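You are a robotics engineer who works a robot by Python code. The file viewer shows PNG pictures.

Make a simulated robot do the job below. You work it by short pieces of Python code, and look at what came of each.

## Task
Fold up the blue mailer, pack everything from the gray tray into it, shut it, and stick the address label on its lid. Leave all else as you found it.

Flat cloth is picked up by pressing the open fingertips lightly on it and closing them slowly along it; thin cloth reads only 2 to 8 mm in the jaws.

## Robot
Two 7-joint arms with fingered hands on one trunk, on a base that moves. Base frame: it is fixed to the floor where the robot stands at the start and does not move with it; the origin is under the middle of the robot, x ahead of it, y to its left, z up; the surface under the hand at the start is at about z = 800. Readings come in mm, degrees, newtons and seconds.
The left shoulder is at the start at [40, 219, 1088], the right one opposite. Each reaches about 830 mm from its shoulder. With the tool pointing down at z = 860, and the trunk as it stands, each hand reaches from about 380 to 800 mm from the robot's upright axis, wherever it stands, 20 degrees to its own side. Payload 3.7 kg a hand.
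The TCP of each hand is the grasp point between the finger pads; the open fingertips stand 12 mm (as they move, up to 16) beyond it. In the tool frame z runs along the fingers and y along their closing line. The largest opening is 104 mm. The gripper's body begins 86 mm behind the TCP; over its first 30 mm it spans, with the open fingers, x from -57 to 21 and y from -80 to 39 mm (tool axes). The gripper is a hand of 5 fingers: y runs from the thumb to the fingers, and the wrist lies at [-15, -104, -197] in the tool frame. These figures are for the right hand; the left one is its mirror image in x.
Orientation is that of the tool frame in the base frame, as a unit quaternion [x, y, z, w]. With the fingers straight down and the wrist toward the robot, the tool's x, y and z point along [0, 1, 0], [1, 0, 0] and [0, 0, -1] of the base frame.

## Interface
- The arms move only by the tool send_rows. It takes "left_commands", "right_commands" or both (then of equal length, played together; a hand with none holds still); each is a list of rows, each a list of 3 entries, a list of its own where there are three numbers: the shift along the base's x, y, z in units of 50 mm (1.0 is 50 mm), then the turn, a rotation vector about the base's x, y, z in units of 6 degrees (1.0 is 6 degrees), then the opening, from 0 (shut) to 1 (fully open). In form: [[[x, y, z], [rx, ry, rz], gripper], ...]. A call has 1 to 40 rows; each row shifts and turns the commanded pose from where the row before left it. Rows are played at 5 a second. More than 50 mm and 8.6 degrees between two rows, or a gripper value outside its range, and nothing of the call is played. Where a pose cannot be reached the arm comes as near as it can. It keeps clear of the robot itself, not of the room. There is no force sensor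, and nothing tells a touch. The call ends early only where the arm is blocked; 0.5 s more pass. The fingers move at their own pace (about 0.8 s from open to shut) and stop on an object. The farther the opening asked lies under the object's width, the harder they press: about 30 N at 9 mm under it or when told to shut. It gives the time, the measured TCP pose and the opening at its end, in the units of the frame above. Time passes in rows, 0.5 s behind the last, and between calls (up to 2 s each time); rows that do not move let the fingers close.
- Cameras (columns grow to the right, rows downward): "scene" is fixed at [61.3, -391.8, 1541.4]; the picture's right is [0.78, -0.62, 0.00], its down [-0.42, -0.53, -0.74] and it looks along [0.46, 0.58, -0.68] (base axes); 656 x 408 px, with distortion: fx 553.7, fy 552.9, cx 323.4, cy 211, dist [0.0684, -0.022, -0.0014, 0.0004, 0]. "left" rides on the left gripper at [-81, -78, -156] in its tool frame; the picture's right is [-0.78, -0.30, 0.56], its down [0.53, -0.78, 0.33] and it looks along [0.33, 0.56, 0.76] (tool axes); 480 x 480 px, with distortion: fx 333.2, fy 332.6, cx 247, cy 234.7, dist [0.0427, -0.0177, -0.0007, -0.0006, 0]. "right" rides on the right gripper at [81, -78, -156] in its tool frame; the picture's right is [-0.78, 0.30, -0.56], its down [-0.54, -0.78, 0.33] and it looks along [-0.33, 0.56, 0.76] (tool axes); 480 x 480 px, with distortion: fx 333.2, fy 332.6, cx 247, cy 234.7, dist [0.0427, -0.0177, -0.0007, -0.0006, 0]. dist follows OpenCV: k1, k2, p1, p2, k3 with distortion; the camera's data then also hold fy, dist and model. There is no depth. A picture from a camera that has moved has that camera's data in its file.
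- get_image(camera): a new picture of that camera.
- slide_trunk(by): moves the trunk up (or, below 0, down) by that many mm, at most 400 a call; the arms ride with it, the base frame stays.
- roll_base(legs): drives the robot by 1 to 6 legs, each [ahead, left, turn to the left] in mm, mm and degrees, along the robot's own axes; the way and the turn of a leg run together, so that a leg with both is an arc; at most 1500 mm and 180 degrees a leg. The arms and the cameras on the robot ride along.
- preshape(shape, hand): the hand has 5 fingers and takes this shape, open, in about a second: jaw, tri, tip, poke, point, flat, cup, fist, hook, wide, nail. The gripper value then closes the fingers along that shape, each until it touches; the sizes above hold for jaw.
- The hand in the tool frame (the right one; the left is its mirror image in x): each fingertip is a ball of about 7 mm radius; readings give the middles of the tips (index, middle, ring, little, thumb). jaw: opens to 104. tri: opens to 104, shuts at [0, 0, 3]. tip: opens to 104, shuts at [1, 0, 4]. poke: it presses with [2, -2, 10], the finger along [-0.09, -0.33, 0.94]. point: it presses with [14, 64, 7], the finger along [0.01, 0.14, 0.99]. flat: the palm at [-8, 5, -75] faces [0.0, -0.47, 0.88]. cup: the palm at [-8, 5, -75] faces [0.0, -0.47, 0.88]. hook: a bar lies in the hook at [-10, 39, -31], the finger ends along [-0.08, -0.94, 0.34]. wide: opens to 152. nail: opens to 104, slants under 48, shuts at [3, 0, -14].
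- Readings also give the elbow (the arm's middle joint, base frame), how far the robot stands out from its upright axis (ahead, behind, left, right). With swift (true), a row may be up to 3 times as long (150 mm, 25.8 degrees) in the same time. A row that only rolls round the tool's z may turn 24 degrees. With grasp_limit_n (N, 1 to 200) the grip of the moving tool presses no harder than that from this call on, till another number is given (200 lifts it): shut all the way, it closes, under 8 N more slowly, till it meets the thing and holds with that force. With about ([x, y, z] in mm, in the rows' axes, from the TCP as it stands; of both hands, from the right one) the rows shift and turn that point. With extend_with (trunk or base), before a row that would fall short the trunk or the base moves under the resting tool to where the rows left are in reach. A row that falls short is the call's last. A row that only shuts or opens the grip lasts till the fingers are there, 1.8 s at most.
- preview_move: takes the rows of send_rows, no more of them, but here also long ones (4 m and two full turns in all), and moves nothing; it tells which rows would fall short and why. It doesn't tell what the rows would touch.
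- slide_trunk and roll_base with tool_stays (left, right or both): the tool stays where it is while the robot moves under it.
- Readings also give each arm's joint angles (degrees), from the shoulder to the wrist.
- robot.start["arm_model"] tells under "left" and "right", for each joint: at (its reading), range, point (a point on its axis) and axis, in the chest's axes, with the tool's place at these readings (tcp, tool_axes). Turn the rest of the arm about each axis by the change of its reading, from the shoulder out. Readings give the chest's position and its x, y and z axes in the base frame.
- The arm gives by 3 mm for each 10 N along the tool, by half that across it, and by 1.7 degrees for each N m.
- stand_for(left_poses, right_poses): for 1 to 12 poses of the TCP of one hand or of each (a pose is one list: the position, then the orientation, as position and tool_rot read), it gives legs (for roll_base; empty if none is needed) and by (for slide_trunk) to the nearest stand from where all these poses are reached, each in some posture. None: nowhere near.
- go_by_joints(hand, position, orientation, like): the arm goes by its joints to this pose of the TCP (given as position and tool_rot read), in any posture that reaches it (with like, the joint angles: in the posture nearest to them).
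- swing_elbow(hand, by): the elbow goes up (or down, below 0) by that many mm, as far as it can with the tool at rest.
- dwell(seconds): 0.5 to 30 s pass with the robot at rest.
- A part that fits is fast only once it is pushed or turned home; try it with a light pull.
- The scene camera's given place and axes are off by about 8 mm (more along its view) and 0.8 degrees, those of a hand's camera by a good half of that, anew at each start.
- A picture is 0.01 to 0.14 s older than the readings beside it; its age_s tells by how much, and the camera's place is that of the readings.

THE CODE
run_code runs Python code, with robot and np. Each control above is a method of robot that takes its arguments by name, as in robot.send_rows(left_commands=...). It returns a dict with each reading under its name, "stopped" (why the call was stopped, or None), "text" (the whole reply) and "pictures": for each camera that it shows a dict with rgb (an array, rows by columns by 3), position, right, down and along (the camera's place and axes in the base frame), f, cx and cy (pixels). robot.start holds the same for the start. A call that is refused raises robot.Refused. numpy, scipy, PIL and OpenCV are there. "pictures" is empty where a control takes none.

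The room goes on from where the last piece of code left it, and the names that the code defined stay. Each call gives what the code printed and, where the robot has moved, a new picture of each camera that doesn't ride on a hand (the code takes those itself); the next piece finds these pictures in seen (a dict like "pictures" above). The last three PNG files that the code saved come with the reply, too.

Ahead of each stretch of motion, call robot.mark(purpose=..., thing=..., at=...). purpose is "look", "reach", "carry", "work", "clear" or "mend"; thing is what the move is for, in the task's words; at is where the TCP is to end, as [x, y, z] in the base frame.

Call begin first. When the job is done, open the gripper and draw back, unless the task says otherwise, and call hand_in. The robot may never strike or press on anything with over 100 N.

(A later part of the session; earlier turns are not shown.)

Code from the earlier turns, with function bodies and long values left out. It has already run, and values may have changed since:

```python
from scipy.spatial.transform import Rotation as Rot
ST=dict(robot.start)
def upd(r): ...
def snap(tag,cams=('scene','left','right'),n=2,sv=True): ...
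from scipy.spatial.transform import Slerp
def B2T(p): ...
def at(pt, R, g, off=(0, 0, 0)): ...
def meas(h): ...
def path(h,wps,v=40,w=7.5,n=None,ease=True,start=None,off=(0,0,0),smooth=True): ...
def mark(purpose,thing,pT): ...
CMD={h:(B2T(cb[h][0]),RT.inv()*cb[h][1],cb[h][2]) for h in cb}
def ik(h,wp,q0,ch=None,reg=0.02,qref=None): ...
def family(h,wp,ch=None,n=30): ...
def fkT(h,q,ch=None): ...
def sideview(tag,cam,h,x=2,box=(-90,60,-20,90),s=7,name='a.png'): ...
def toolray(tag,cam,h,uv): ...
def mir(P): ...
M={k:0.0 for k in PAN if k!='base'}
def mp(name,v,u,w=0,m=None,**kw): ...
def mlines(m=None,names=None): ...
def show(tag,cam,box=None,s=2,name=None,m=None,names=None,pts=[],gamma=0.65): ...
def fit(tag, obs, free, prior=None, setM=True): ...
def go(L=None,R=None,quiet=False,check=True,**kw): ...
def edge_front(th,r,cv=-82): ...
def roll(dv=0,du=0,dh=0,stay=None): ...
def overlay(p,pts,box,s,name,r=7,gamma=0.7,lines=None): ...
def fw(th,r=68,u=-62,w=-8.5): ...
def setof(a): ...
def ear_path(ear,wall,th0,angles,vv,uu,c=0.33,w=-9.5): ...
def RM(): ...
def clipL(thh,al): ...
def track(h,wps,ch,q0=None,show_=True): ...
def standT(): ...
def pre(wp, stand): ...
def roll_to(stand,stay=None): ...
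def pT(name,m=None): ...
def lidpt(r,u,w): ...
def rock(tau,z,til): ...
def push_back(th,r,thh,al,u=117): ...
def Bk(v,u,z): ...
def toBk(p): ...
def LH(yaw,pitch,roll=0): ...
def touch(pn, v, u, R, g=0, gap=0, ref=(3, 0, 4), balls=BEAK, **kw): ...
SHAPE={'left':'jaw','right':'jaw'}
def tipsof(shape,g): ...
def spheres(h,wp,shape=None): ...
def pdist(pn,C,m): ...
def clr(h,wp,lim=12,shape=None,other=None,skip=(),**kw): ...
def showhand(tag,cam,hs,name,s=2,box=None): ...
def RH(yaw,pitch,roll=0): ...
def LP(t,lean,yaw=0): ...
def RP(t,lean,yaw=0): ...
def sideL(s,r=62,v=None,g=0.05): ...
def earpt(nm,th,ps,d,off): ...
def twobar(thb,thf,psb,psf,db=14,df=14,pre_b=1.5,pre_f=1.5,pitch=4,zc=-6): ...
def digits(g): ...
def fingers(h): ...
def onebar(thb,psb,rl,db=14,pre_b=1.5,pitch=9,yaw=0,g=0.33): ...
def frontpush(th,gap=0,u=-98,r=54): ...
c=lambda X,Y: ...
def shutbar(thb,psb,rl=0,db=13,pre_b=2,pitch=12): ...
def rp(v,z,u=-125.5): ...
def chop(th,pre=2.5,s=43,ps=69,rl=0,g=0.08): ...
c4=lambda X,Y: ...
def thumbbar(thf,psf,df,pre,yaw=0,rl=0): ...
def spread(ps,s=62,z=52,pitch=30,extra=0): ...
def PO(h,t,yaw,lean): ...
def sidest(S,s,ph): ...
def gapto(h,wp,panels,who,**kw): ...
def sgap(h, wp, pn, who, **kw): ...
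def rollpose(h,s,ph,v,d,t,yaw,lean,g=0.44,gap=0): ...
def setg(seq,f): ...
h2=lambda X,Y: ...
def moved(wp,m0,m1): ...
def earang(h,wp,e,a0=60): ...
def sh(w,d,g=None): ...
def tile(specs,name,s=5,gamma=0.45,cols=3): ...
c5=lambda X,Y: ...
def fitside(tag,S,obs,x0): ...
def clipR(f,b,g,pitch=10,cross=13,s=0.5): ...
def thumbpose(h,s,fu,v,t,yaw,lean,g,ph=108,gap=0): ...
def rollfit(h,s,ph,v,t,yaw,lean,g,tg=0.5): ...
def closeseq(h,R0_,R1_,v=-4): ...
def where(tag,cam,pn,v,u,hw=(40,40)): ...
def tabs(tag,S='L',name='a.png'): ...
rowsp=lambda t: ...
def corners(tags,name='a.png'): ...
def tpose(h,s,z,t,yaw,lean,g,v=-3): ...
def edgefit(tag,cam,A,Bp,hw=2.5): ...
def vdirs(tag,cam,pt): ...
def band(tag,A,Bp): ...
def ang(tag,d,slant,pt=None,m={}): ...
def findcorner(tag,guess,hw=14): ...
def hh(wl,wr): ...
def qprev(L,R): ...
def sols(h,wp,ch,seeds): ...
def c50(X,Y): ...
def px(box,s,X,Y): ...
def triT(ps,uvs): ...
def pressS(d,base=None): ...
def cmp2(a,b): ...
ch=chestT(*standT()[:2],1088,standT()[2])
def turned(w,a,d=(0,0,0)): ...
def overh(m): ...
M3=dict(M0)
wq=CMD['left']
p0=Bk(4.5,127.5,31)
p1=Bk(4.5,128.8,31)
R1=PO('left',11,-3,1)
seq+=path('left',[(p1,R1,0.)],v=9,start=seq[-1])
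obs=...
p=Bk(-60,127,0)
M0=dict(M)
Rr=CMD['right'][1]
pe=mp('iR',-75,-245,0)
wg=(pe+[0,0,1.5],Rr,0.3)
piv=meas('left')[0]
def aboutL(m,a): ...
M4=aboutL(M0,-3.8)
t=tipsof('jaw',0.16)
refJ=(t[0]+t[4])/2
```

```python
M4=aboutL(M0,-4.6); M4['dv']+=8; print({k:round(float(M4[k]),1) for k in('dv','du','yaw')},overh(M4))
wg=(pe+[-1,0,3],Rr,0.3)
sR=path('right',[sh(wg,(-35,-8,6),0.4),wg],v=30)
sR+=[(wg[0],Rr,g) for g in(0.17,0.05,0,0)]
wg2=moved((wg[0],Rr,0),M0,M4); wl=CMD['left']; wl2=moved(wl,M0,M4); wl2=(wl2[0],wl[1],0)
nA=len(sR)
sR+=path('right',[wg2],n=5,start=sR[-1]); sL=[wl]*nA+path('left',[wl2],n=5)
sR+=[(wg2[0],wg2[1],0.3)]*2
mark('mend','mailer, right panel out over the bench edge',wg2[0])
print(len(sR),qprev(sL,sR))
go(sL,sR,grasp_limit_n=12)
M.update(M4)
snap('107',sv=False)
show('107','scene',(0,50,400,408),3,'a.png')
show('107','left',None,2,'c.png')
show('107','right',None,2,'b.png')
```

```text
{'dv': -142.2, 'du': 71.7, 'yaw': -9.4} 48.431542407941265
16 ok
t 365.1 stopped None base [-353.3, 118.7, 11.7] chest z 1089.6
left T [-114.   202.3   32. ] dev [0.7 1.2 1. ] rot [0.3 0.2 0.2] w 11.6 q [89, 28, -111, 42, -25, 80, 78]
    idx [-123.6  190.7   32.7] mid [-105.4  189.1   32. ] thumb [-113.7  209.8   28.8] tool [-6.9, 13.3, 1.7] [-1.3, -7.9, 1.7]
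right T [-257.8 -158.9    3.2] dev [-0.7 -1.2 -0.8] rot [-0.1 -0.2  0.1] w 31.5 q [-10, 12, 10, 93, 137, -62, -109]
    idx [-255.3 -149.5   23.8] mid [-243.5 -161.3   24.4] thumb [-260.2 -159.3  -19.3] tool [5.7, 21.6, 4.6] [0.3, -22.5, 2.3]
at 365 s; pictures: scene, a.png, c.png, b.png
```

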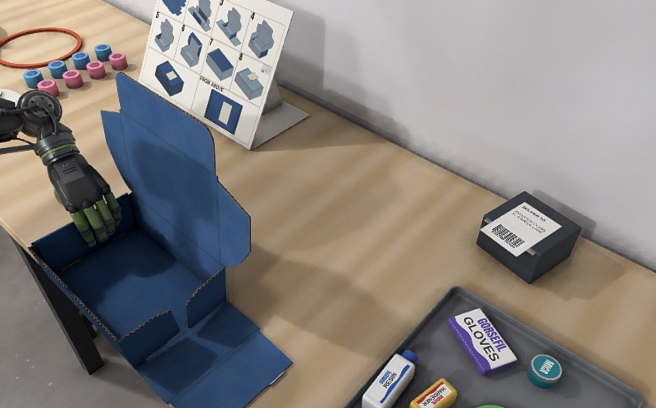

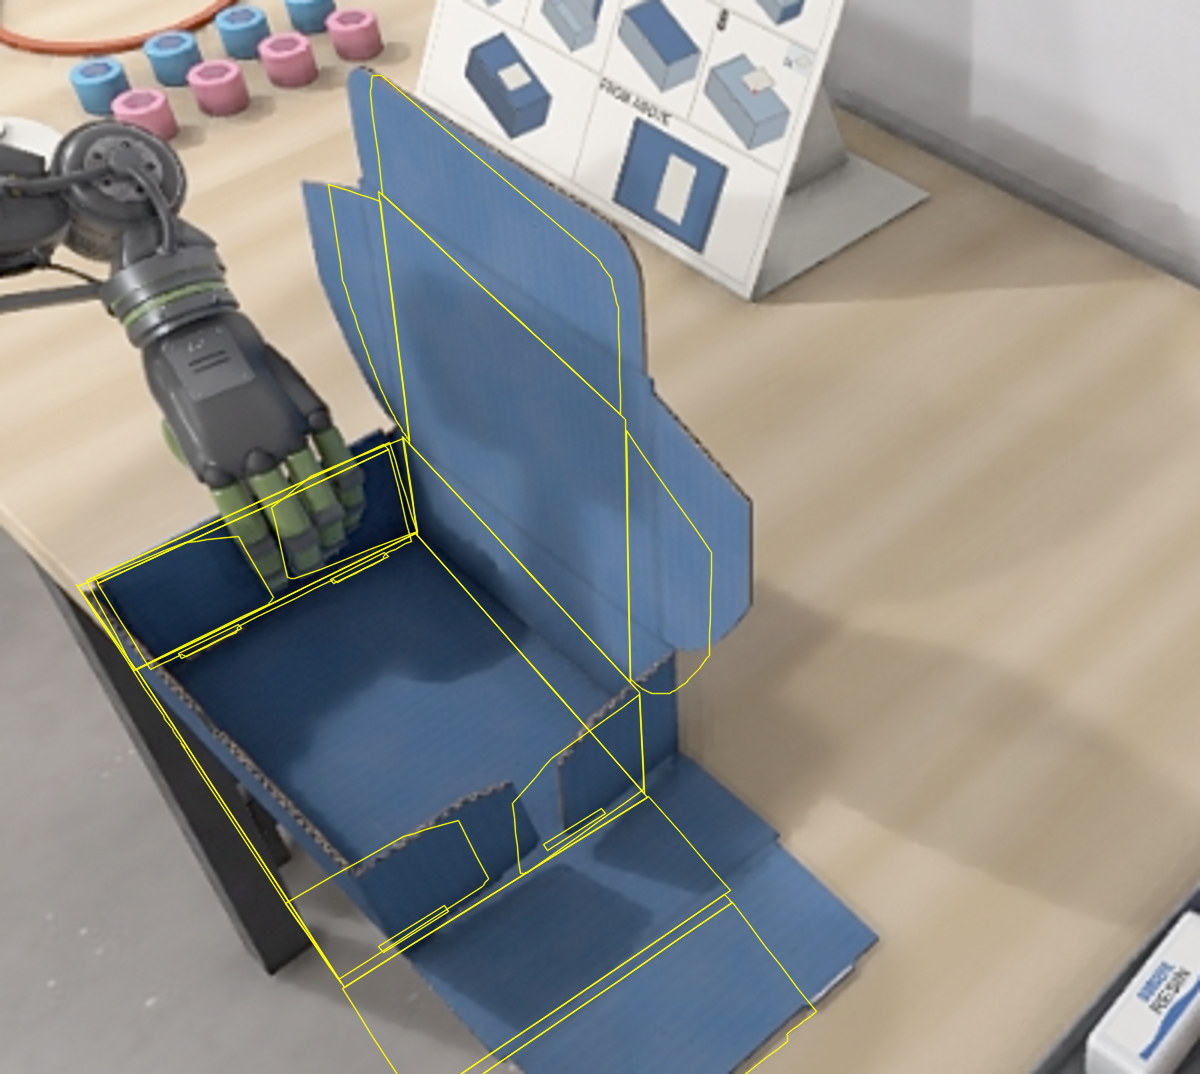

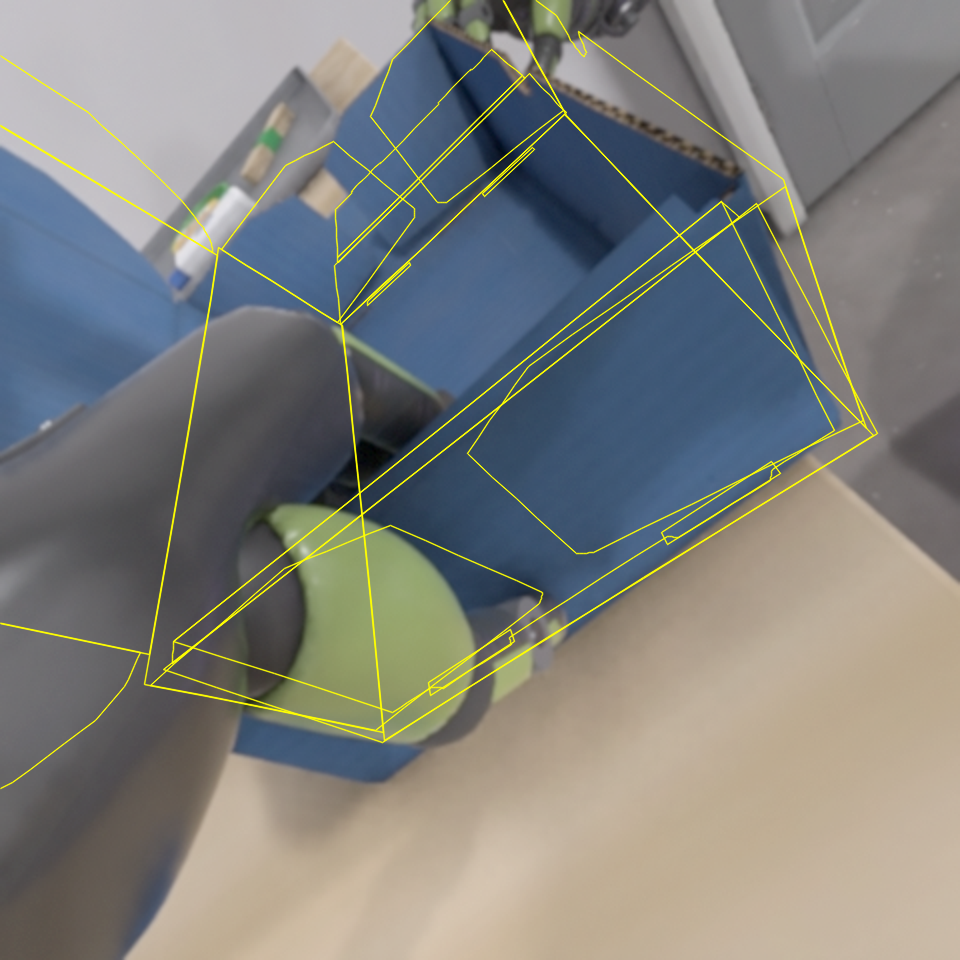

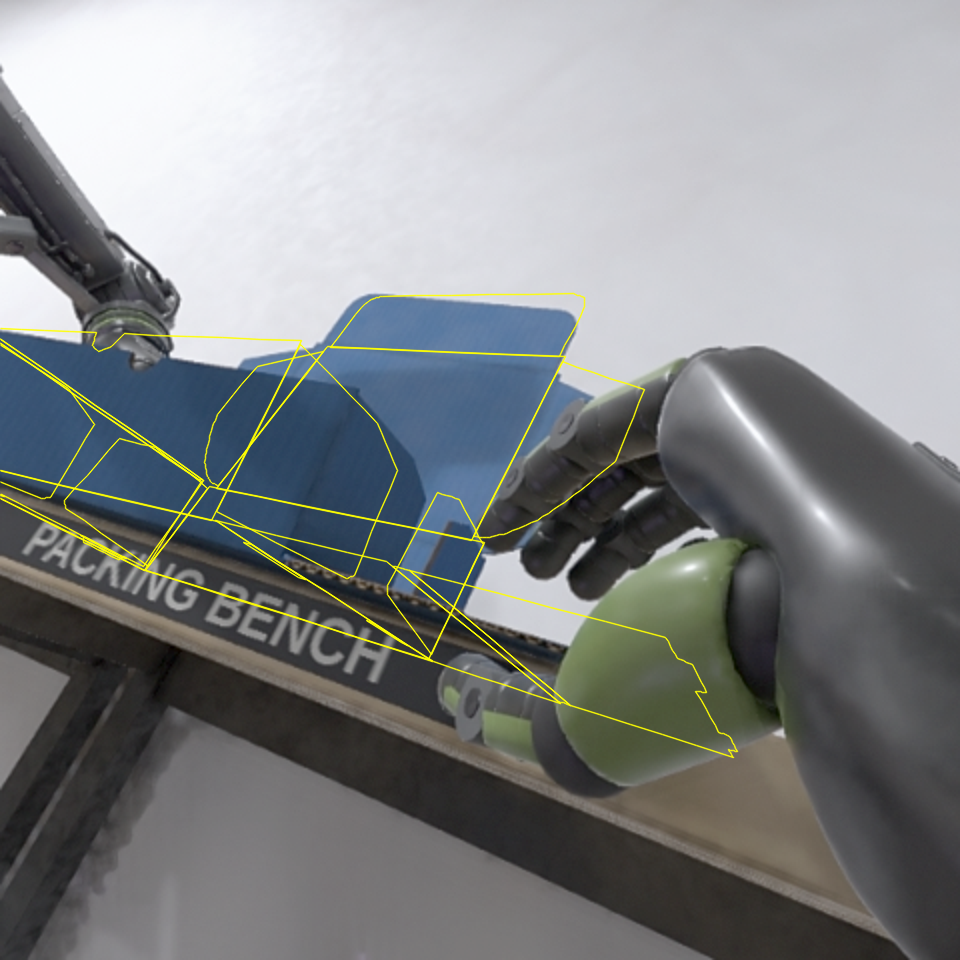

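```python
obs=[('scene','iR',79.6,-293,c50(879,938)),('scene','sR',86.5,-210,c50(779,833)),('scene','front',-163.5,-129.5,c50(355,874)),('scene','back',163.5,-129.5,c50(675,652)),('scene','flR',301.5,-190,c50(751,499)),('left','sL',-86.5,132.5,h2(838,420)),('left','sL',86.5,132.5,h2(384,782)),('left','sL',-86.5,210,h2(718,204))]
fit('107',obs,['dv','du','yaw','front','back','lid','sL'])
print('overhang',overh(M)); print('left in blank',np.round(toBk(meas('left')[0]),1))
p=Bk(-60,127,0); print('press pt inside',round(p[0]+206-0.054*p[1]))
RC=RH(-20,28,0); Rr=CMD['right'][1]; Sl=Slerp([0,1],Rot.concatenate([RC,Rr]))
w1=(np.array([-285,-168,30.]),Rr,0.3); w2=(np.array([-268,-125,112.]),Sl(0.6),0.3); wC=(np.array([-195,0,137.]),RC,0.3)
s1=path('right',[w1,w2,wC],v=42,w=7.8)
print(len(s1),qprev(None,s1))
for w in s1[::2]+[s1[-1]]: print(np.round(w[0]),clr('right',w,25))
SHAPE['right']='tip'; print(clr('right',(wC[0],wC[1],1.0),25))
t=tipsof('tip',0.16); refS=(t[0]+t[4])/2
wS=at(Bk(-59,126.5,95),RH(3,56,0),0.16,refS); wA=sh(at(Bk(-62,95,122),RH(-3,50,0),0.16,refS),(0,0,0))
s2=path('right',[wA,wS],v=36,start=(wC[0],wC[1],0.7))
for w in s2: print(np.round(w[0]),round(w[2],2),clr('right',w,20,other=CMD['left']))
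SHAPE['right']='jaw'
print(qprev(None,s1+s2))
```

```text
{'dv': -124.1, 'du': 71.0, 'yaw': -3.1, 'front': 83.1, 'back': 84.7, 'lid': -1.6, 'sL': 90.8} res [1.5 0.9 0.  1.1 0.2 1.8 3.5 0.1]
overhang 5.0609679005661405
left in blank [  3.  131.6  32. ]
press pt inside 18
14 ok
[-274. -164.   16.] 
[-283. -163.   59.] 
[-275. -142.   97.] 
[-264. -117.  116.] 
[-248.  -87.  127.] 
[-226.  -50.  134.] 
[-201.  -10.  137.] 
[-195.    0.  137.] 

[-194.   17.  137.] 0.65 
[-192.   47.  136.] 0.57 
[-189.   80.  135.] 0.47 
[-186.  111.  132.] 0.36 
[-183.  140.  129.] 0.26 HAND:idx6-idx0 40
[-180.  167.  124.] 0.16 HAND:idx6-idx0 24
[-178.  188.  109.] 0.16 HAND:idx5-idx0 12
[-176.  198.   98.] 0.16 front:th6 18, eFL:idx6 8, sL:idx6 10, tL:idx6 8, iL:idx6 9, HAND:idx4-idx0 7
right hand would fall short: row 20, 21, 22 (row 20: joint 3, 5 at its end (1 is at the shoulder); short by 28.0 mm and 7.0 degrees; another posture o
at 365 s; pictures: scene
```

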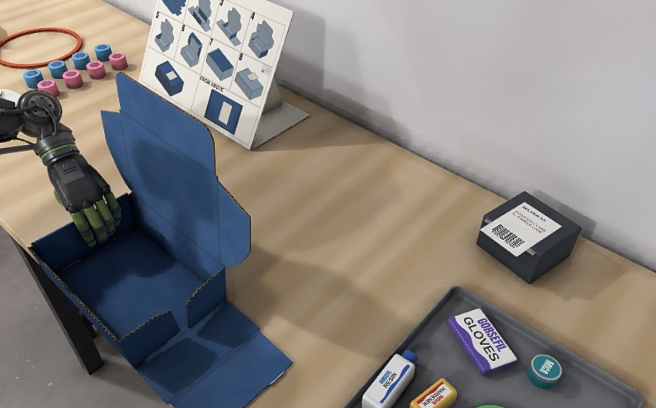

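```python
mark('mend','left side wall spine of the mailer',wS[0])
go(None,s1)
r=upd(robot.preshape(shape='tip',hand='right')); SHAPE['right']='tip'; CMD['right']=(CMD['right'][0],CMD['right'][1],1.0)
wS=at(Bk(-61,126.5,95),RH(3,56,0),0.16,refS)
for yw,pt in[(-3,50),(-10,42),(-15,36)]:
    wA=at(Bk(-64,95,122),RH(yw,pt,0),0.16,refS)
    s2=path('right',[wA,wS],v=36); print(yw,pt,qprev(None,s2))
snap('108',sv=False)
show('108','scene',(0,50,400,408),3,'a.png')
show('108','right',None,2,'b.png')
```

```text
t 368.7 stopped None base [-353.3, 118.7, 11.7] chest z 1087.7
left T [-113.9  202.1   32.1] dev [0.9 1.1 1.1] rot [0.3 0.3 0.1] w 9.7 q [89, 29, -111, 42, -25, 80, 78]
    idx [-122.7  189.7   32.8] mid [-105.3  189.    32.1] thumb [-111.9  209.2   28. ] tool [-6.0, 13.9, 1.9] [0.4, -8.0, 2.7]
right T [-1.953e+02  1.000e-01  1.349e+02] dev [-0.3  0.1 -2.1] rot [ 0.1 -0.1  0.3] w 31.7 q [91, 49, -106, 104, 141, -14, 15]
    idx [-175.5   12.2  138.7] mid [-172.9    5.3  123.5] thumb [-217.4   -4.5  134. ] tool [6.0, 22.5, 3.3] [0.3, -22.5, 2.3]
-3 50 right hand would fall short: row 6, 7, 8 (row 6: joint 3, 5 at its end (1 is at the shoulder); short by 28.0 mm and 7.0 degrees; another posture of th
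-10 42 right hand would fall short: row 7, 8, 9 (row 7: joint 3, 5 at its end (1 is at the shoulder); short by 16.0 mm and 7.0 degrees; another posture of th
-15 36 right hand would fall short: row 8, 9, 10 (row 8: joint 3, 5 at its end (1 is at the shoulder); short by 12.0 mm and 7.0 degrees; another posture of t
at 371 s; pictures: scene, a.png, b.png
```

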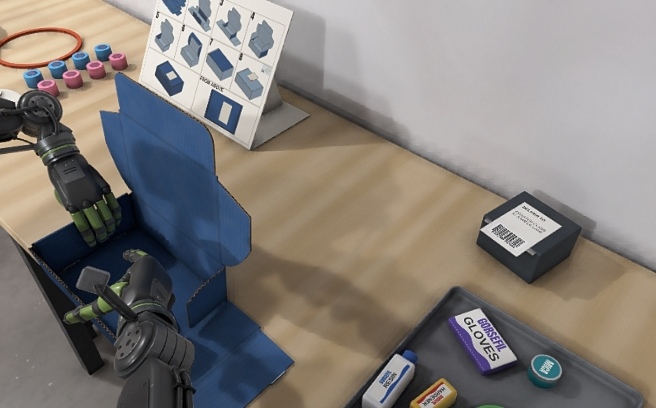

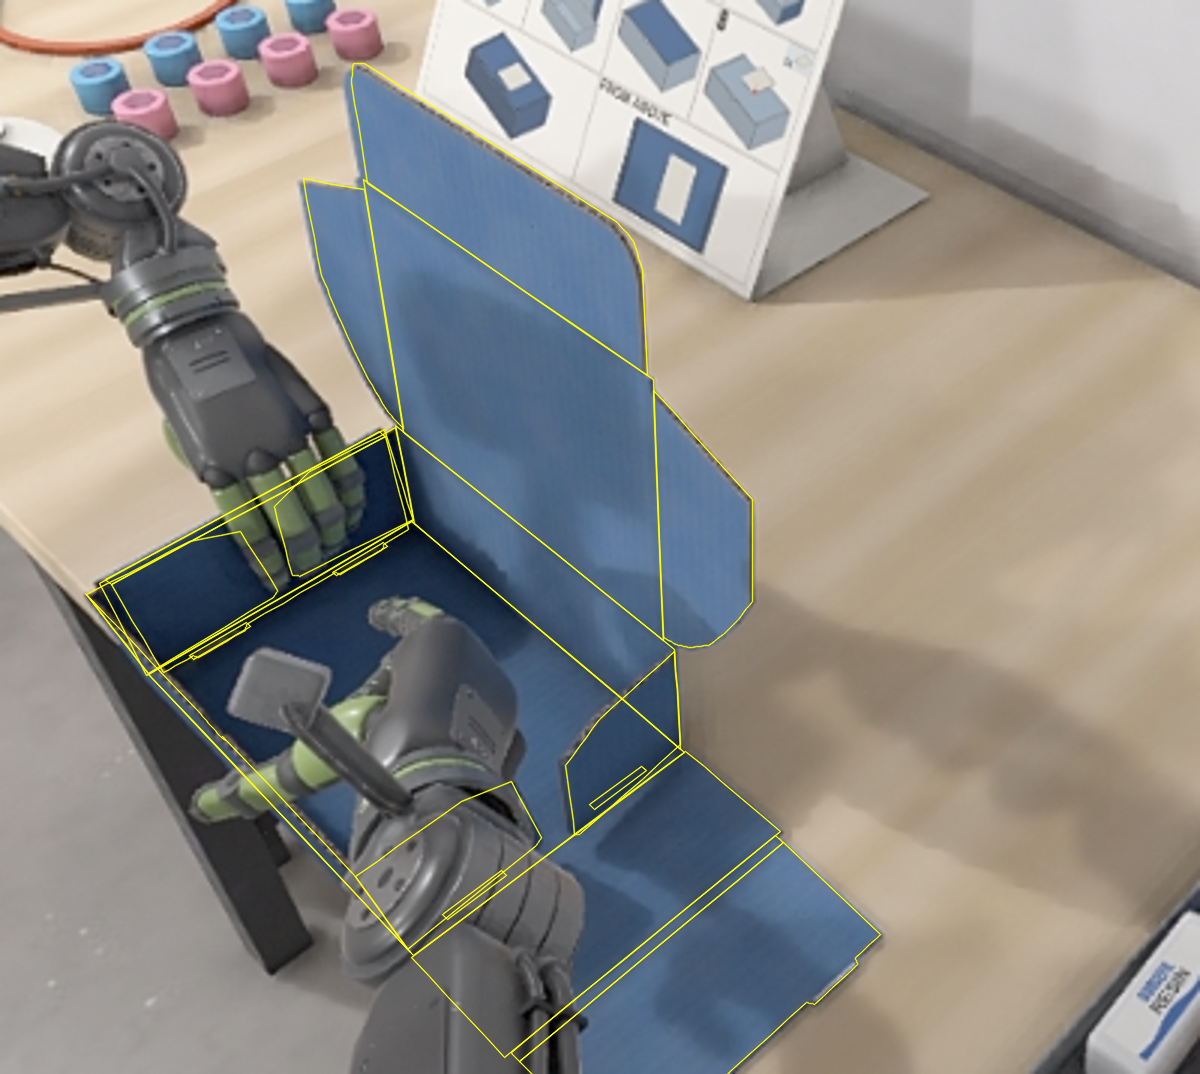

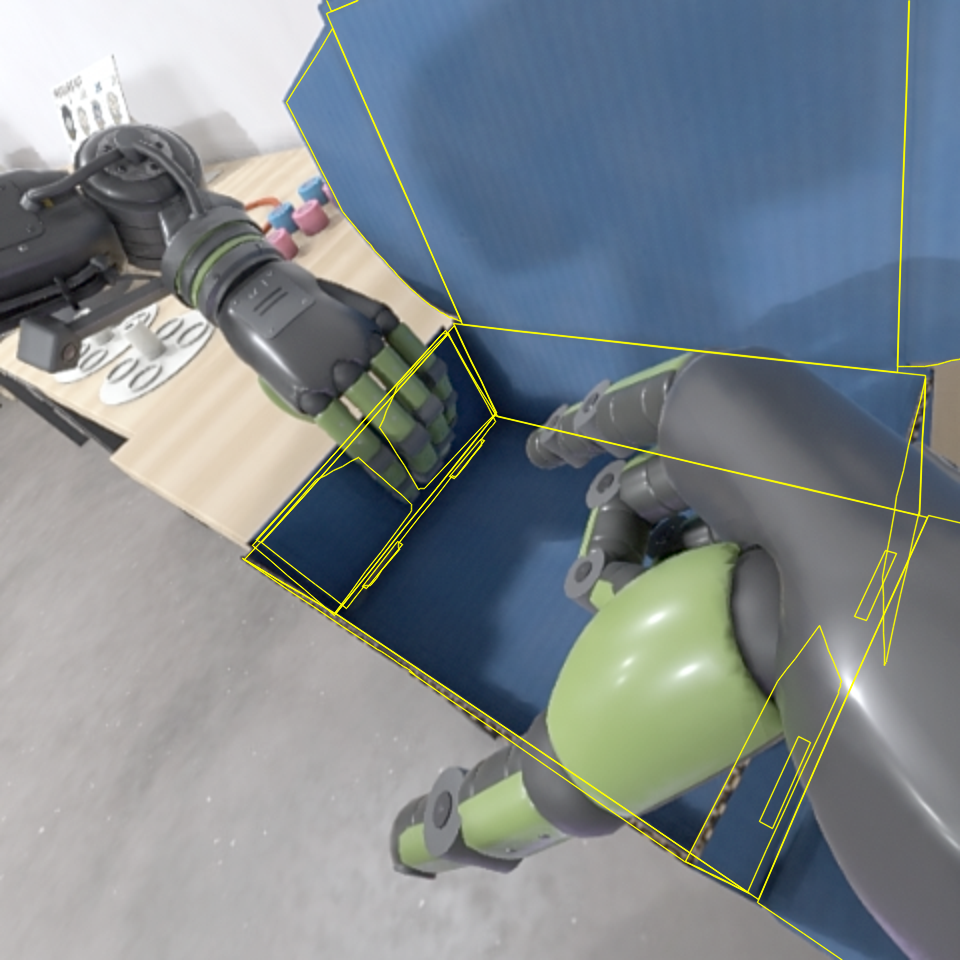

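```python
print(np.round(B2T(ST['right_elbow'])) if 'right_elbow' in ST else [k for k in ST if 'elbow' in k])
res=[]
for (u,z) in[(30,137),(80,128)]:
  for yw in(-30,-15,0,15):
    for pt in(15,30,50,70):
      for rl in(-25,0,25):
        wA=at(Bk(-66,u-30,z),RH(yw,pt,rl),0.3,refS); wB=at(Bk(-62,112,114),RH(0,54,0),0.16,refS)
        s2=path('right',[wA,wB,wS],v=36)
        if len(s2)>17: continue
        if qprev(None,s2)=='ok': res.append((len(s2),u,yw,pt,rl))
print(sorted(res))
```

```text
[-423. -426.  291.]
[(9, 80, -30, 50, 25), (10, 30, -30, 50, 25), (12, 30, -30, 70, 25), (12, 80, -30, 70, 25), (13, 30, -30, 70, 0), (13, 80, -30, 70, 0)]
at 383 s; pictures: scene
```

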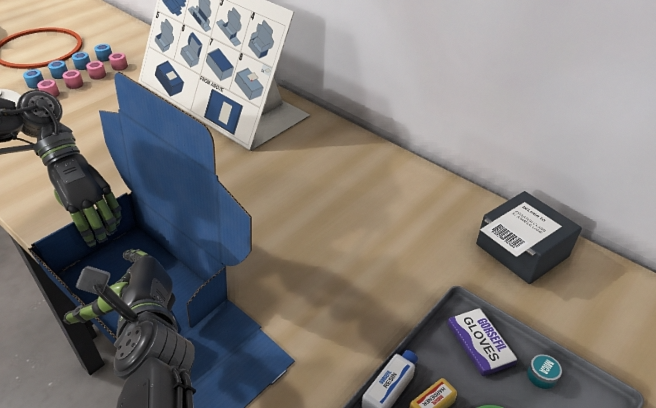

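```python
wA=at(Bk(-66,5,137),RH(-30,50,25),0.3,refS); wB=at(Bk(-63,112,114),RH(0,54,0),0.16,refS)
s2=path('right',[wA,wB,wS],v=34)
out=[clr('right',w,14,other=CMD['left']) for w in s2]; print(out)
if all(o=='' for o in out[:-3]) and qprev(None,s2)=='ok':
    go(None,s2)
    snap('109',sv=False)
    show('109','left',(200,60,480,340),4,'b.png',names=['tL','sL'])
    show('109','right',(180,240,380,440),5,'c.png',names=['tL','sL'])
```

```text
['', '', '', '', '', '', '', 'HAND:idx6-idx0 23', 'HAND:idx5-idx0 14', 'eFL:idx6 8, sL:idx6 10, tL:idx6 8, iL:idx6 9, HAND:idx4-idx0 9']
t 390.0 stopped None base [-353.3, 118.7, 11.7] chest z 1089.9
left T [-112.8  202.9   31.7] dev [2.  1.8 0.7] rot [0.2 0.3 0.2] w 9.1 q [89, 29, -111, 42, -25, 80, 78]
    idx [-122.2  190.4   31.9] mid [-105.3  189.9   30.2] thumb [-112.1  210.3   28.6] tool [-6.5, 14.0, 2.4] [-0.9, -7.8, 1.6]
right T [-178.8  198.2   95.7] dev [-0.9 -0.2 -1.9] rot [0.  0.1 0. ] w 14.9 q [102, 2, -110, 93, 49, -51, 132]
    idx [-162.7  198.3   92.1] mid [-186.7  166.1  129.8] thumb [-196.5  203.1   92.7] tool [-0.5, 16.0, 4.0] [0.8, -18.1, 4.2]
at 390 s; pictures: scene, b.png, c.png
```

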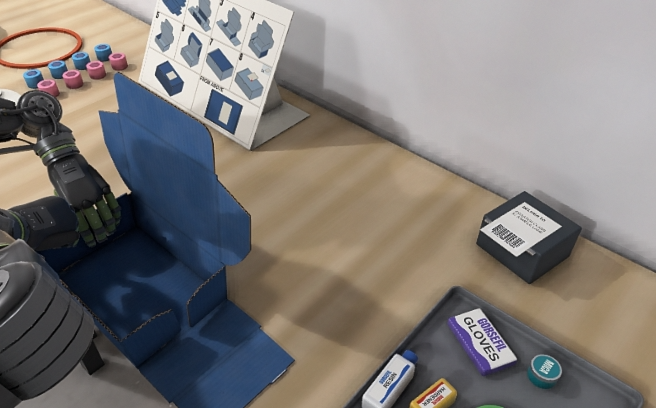

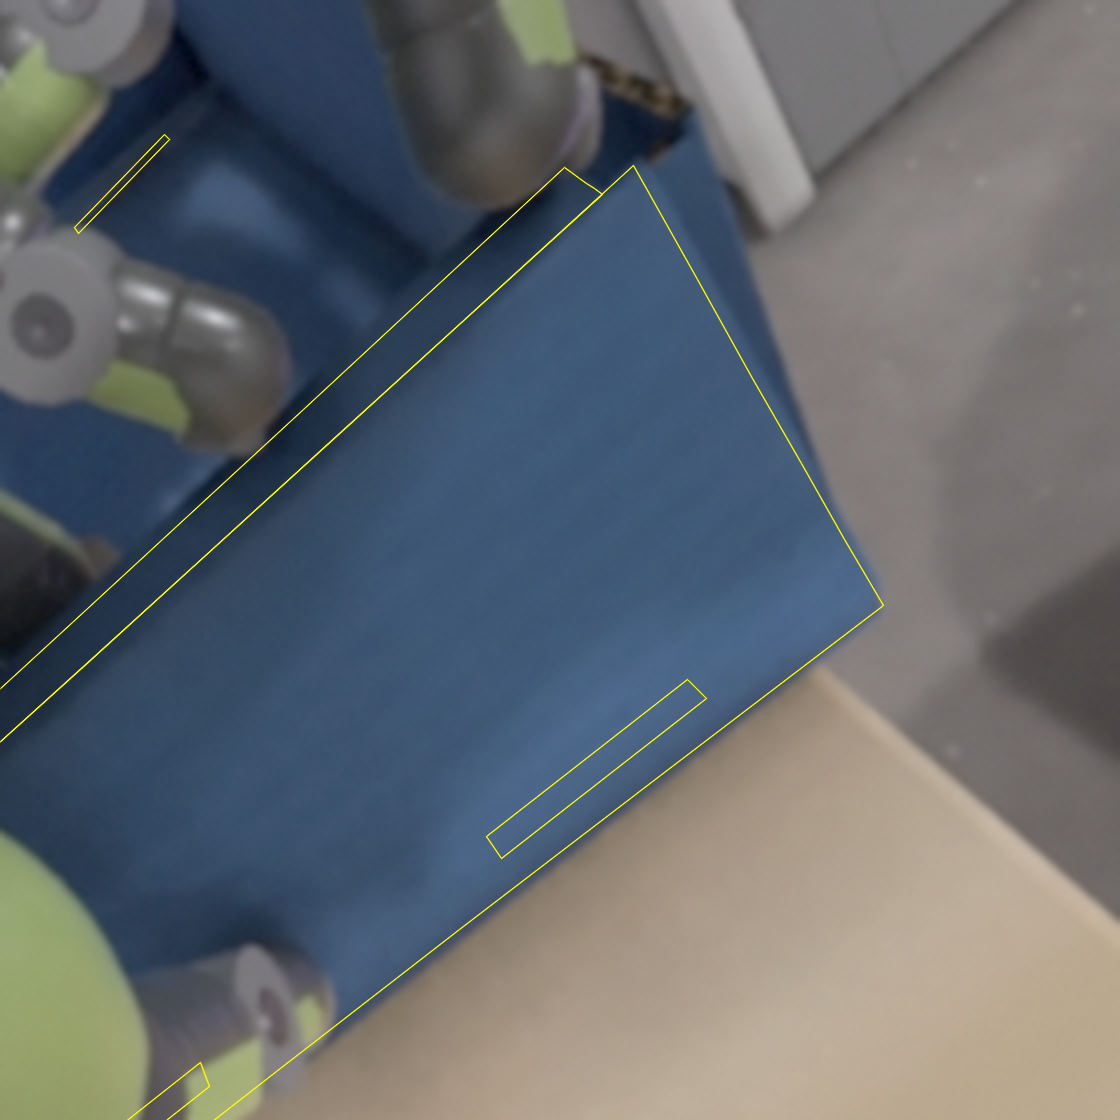

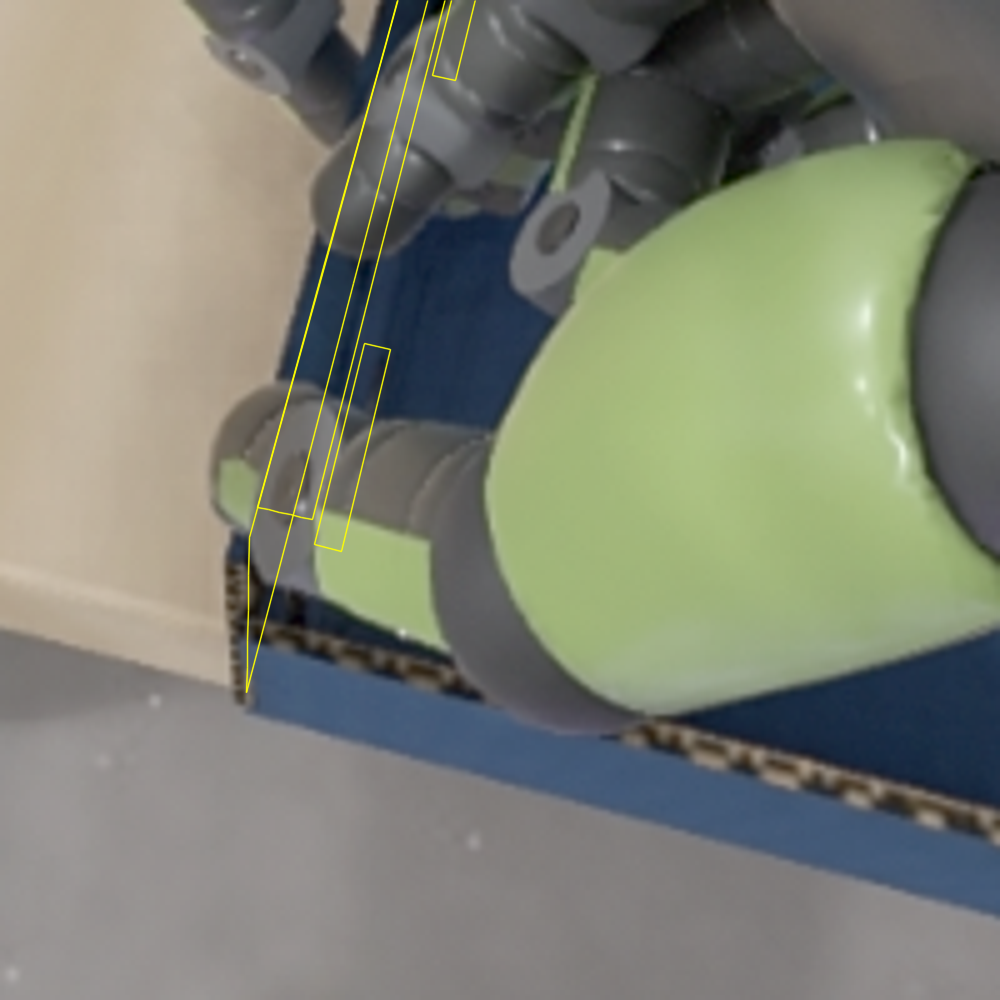

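```python
snap('109',sv=False,n=6)
tile([(t,'right',(225,280,285,340)) for t in('96','97','101','109')],'a.png',7,gamma=0.35,cols=4)
tile([where('109','scene','iL',45,295,(25,25)),where('109','scene','iL',-45,295,(25,25)),where('108','right','iL',-45,295,(25,25)),where('108','right','iL',45,295,(25,25))],'c.png',8,gamma=0.35,cols=4)
```

```text
at 390 s; pictures: a.png, c.png
```

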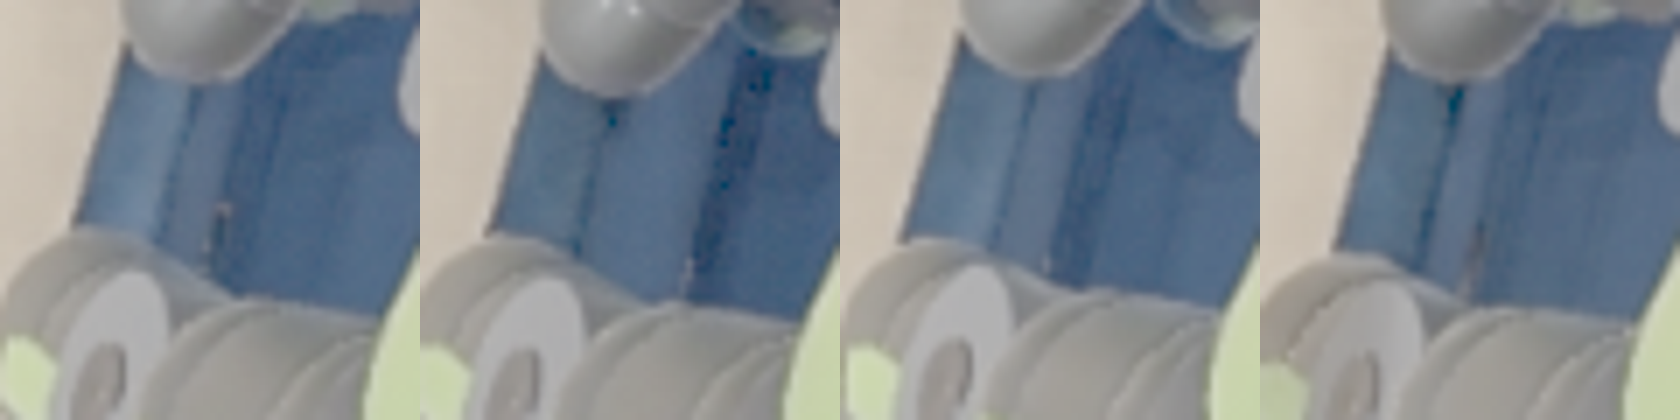

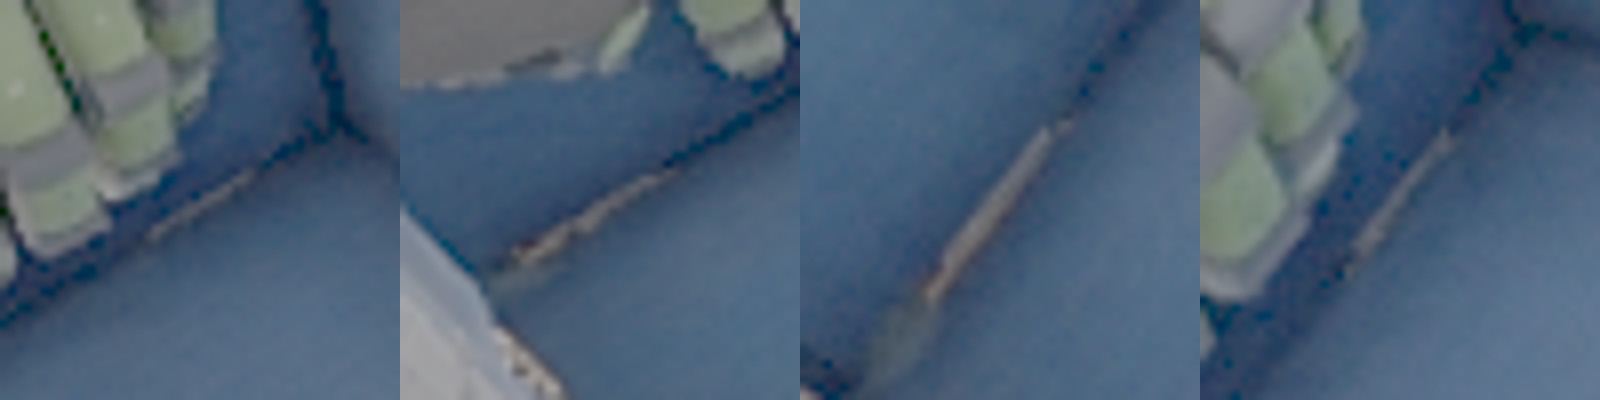

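```python
wS=CMD['right']
mark('mend','left side wall tabs of the mailer',pressS(14)[0])
go(None,[pressS(4),pressS(8),pressS(11),pressS(13.5)])
snap('110',sv=False,n=6)
tile([(t,'right',(200,280,285,390)) for t in('100','109','110')],'a.png',6,gamma=0.35,cols=3)
tile([where(t,'scene','iL',v,295,(25,25)) for v in(45,-45) for t in('109','110')],'c.png',8,gamma=0.35,cols=4)
tile([(t,'left',(300,60,400,160)) for t in('100','109','110')],'b.png',5,gamma=0.4,cols=3)
```

```text
t 391.3 stopped None base [-353.2, 118.7, 11.7] chest z 1091.3
left T [-113.   203.1   31.6] dev [1.8 2.  0.6] rot [0.2 0.3 0.2] w 9.0 q [89, 28, -111, 42, -25, 80, 78]
    idx [-122.7  192.2   31.6] mid [-105.4  190.3   31.1] thumb [-111.2  209.9   27. ] tool [-7.2, 12.5, 2.3] [0.2, -7.8, 3.2]
right T [-174.2  197.5   91.1] dev [ 3.6 -3.5  7. ] rot [ 0.3 -0.6 -0.3] w 16.1 q [102, 1, -112, 92, 47, -51, 134]
    idx [-167.8  198.2   91. ] mid [-182.4  163.8  127.9] thumb [-179.5  201.9   93.9] tool [1.1, 6.3, 0.9] [4.7, -5.7, -0.2]
at 391 s; pictures: scene, a.png, c.png, b.png
```

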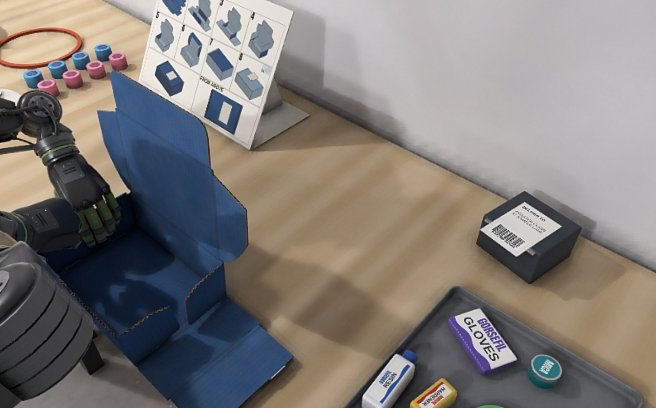

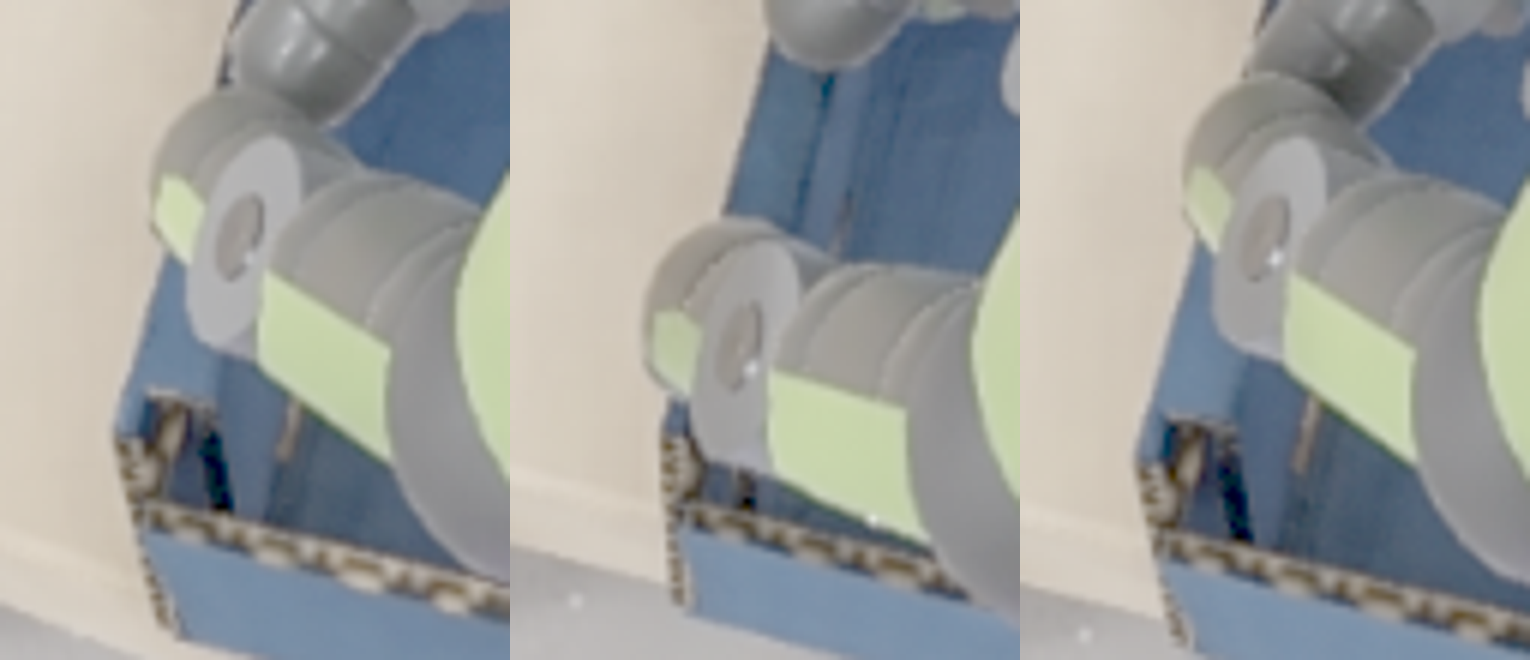

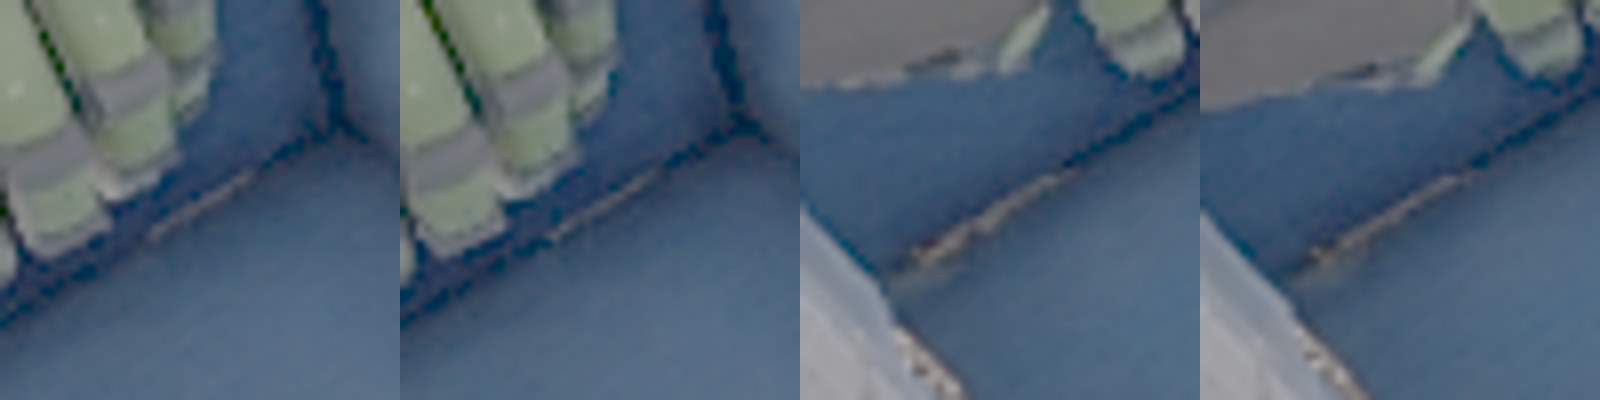

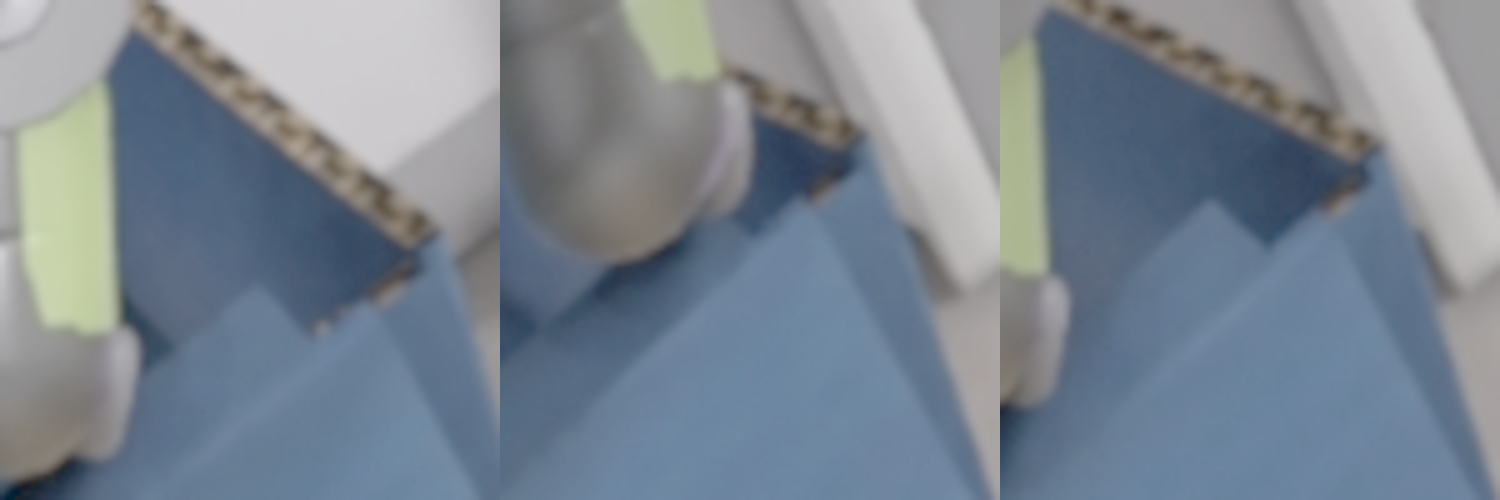

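```python
wl=CMD['left']; wL2=(Bk(3,129.5,32),wl[1],0.24)
go([wl,wl,wl,sh(wl,(0,0,0),0.12),wL2,wL2],[pressS(15.5),pressS(17.5)]+[pressS(17.5)]*4,quiet=True)
print('pressing dev',np.round(meas('right')[0]-CMD['right'][0],1))
mark('clear','left side wall of the mailer',pressS(-8)[0])
go(None,[pressS(13),pressS(8),pressS(4),pressS(1),pressS(-3),pressS(-8)])
snap('111',sv=False,n=5)
tile([(t,'right',(200,280,285,390)) for t in('101','109','111')],'a.png',6,gamma=0.35,cols=3)
tile([where(t,'scene','iL',v,295,(25,25)) for v in(45,-45) for t in('110','111')],'c.png',8,gamma=0.35,cols=4)
show('111','scene',(0,50,400,408),3,'b.png')
```

```text
pressing dev [ 2.2 -3.9 10.3]
t 394.9 stopped None base [-353.3, 118.8, 11.7] chest z 1091.1
left T [-112.   202.3   32.9] dev [2.2 2.2 0.9] rot [0.2 0.3 0.2] w 27.2 q [89, 28, -111, 42, -25, 80, 78]
    idx [-122.1  184.2   32.5] mid [-105.5  180.    32.9] thumb [-107.3  222.2   25.3] tool [-6.0, 19.4, 4.1] [0.3, -21.5, 3.6]
right T [-178.9  198.4  104.7] dev [-0.9  0.5 -0.9] rot [0.  0.1 0.1] w 18.4 q [103, 2, -110, 93, 50, -52, 131]
    idx [-163.6  199.9  102.6] mid [-184.7  164.6  138.6] thumb [-194.1  202.   102.2] tool [1.4, 15.1, 3.5] [0.2, -15.5, 3.2]
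at 395 s; pictures: scene, a.png, c.png, b.png
```

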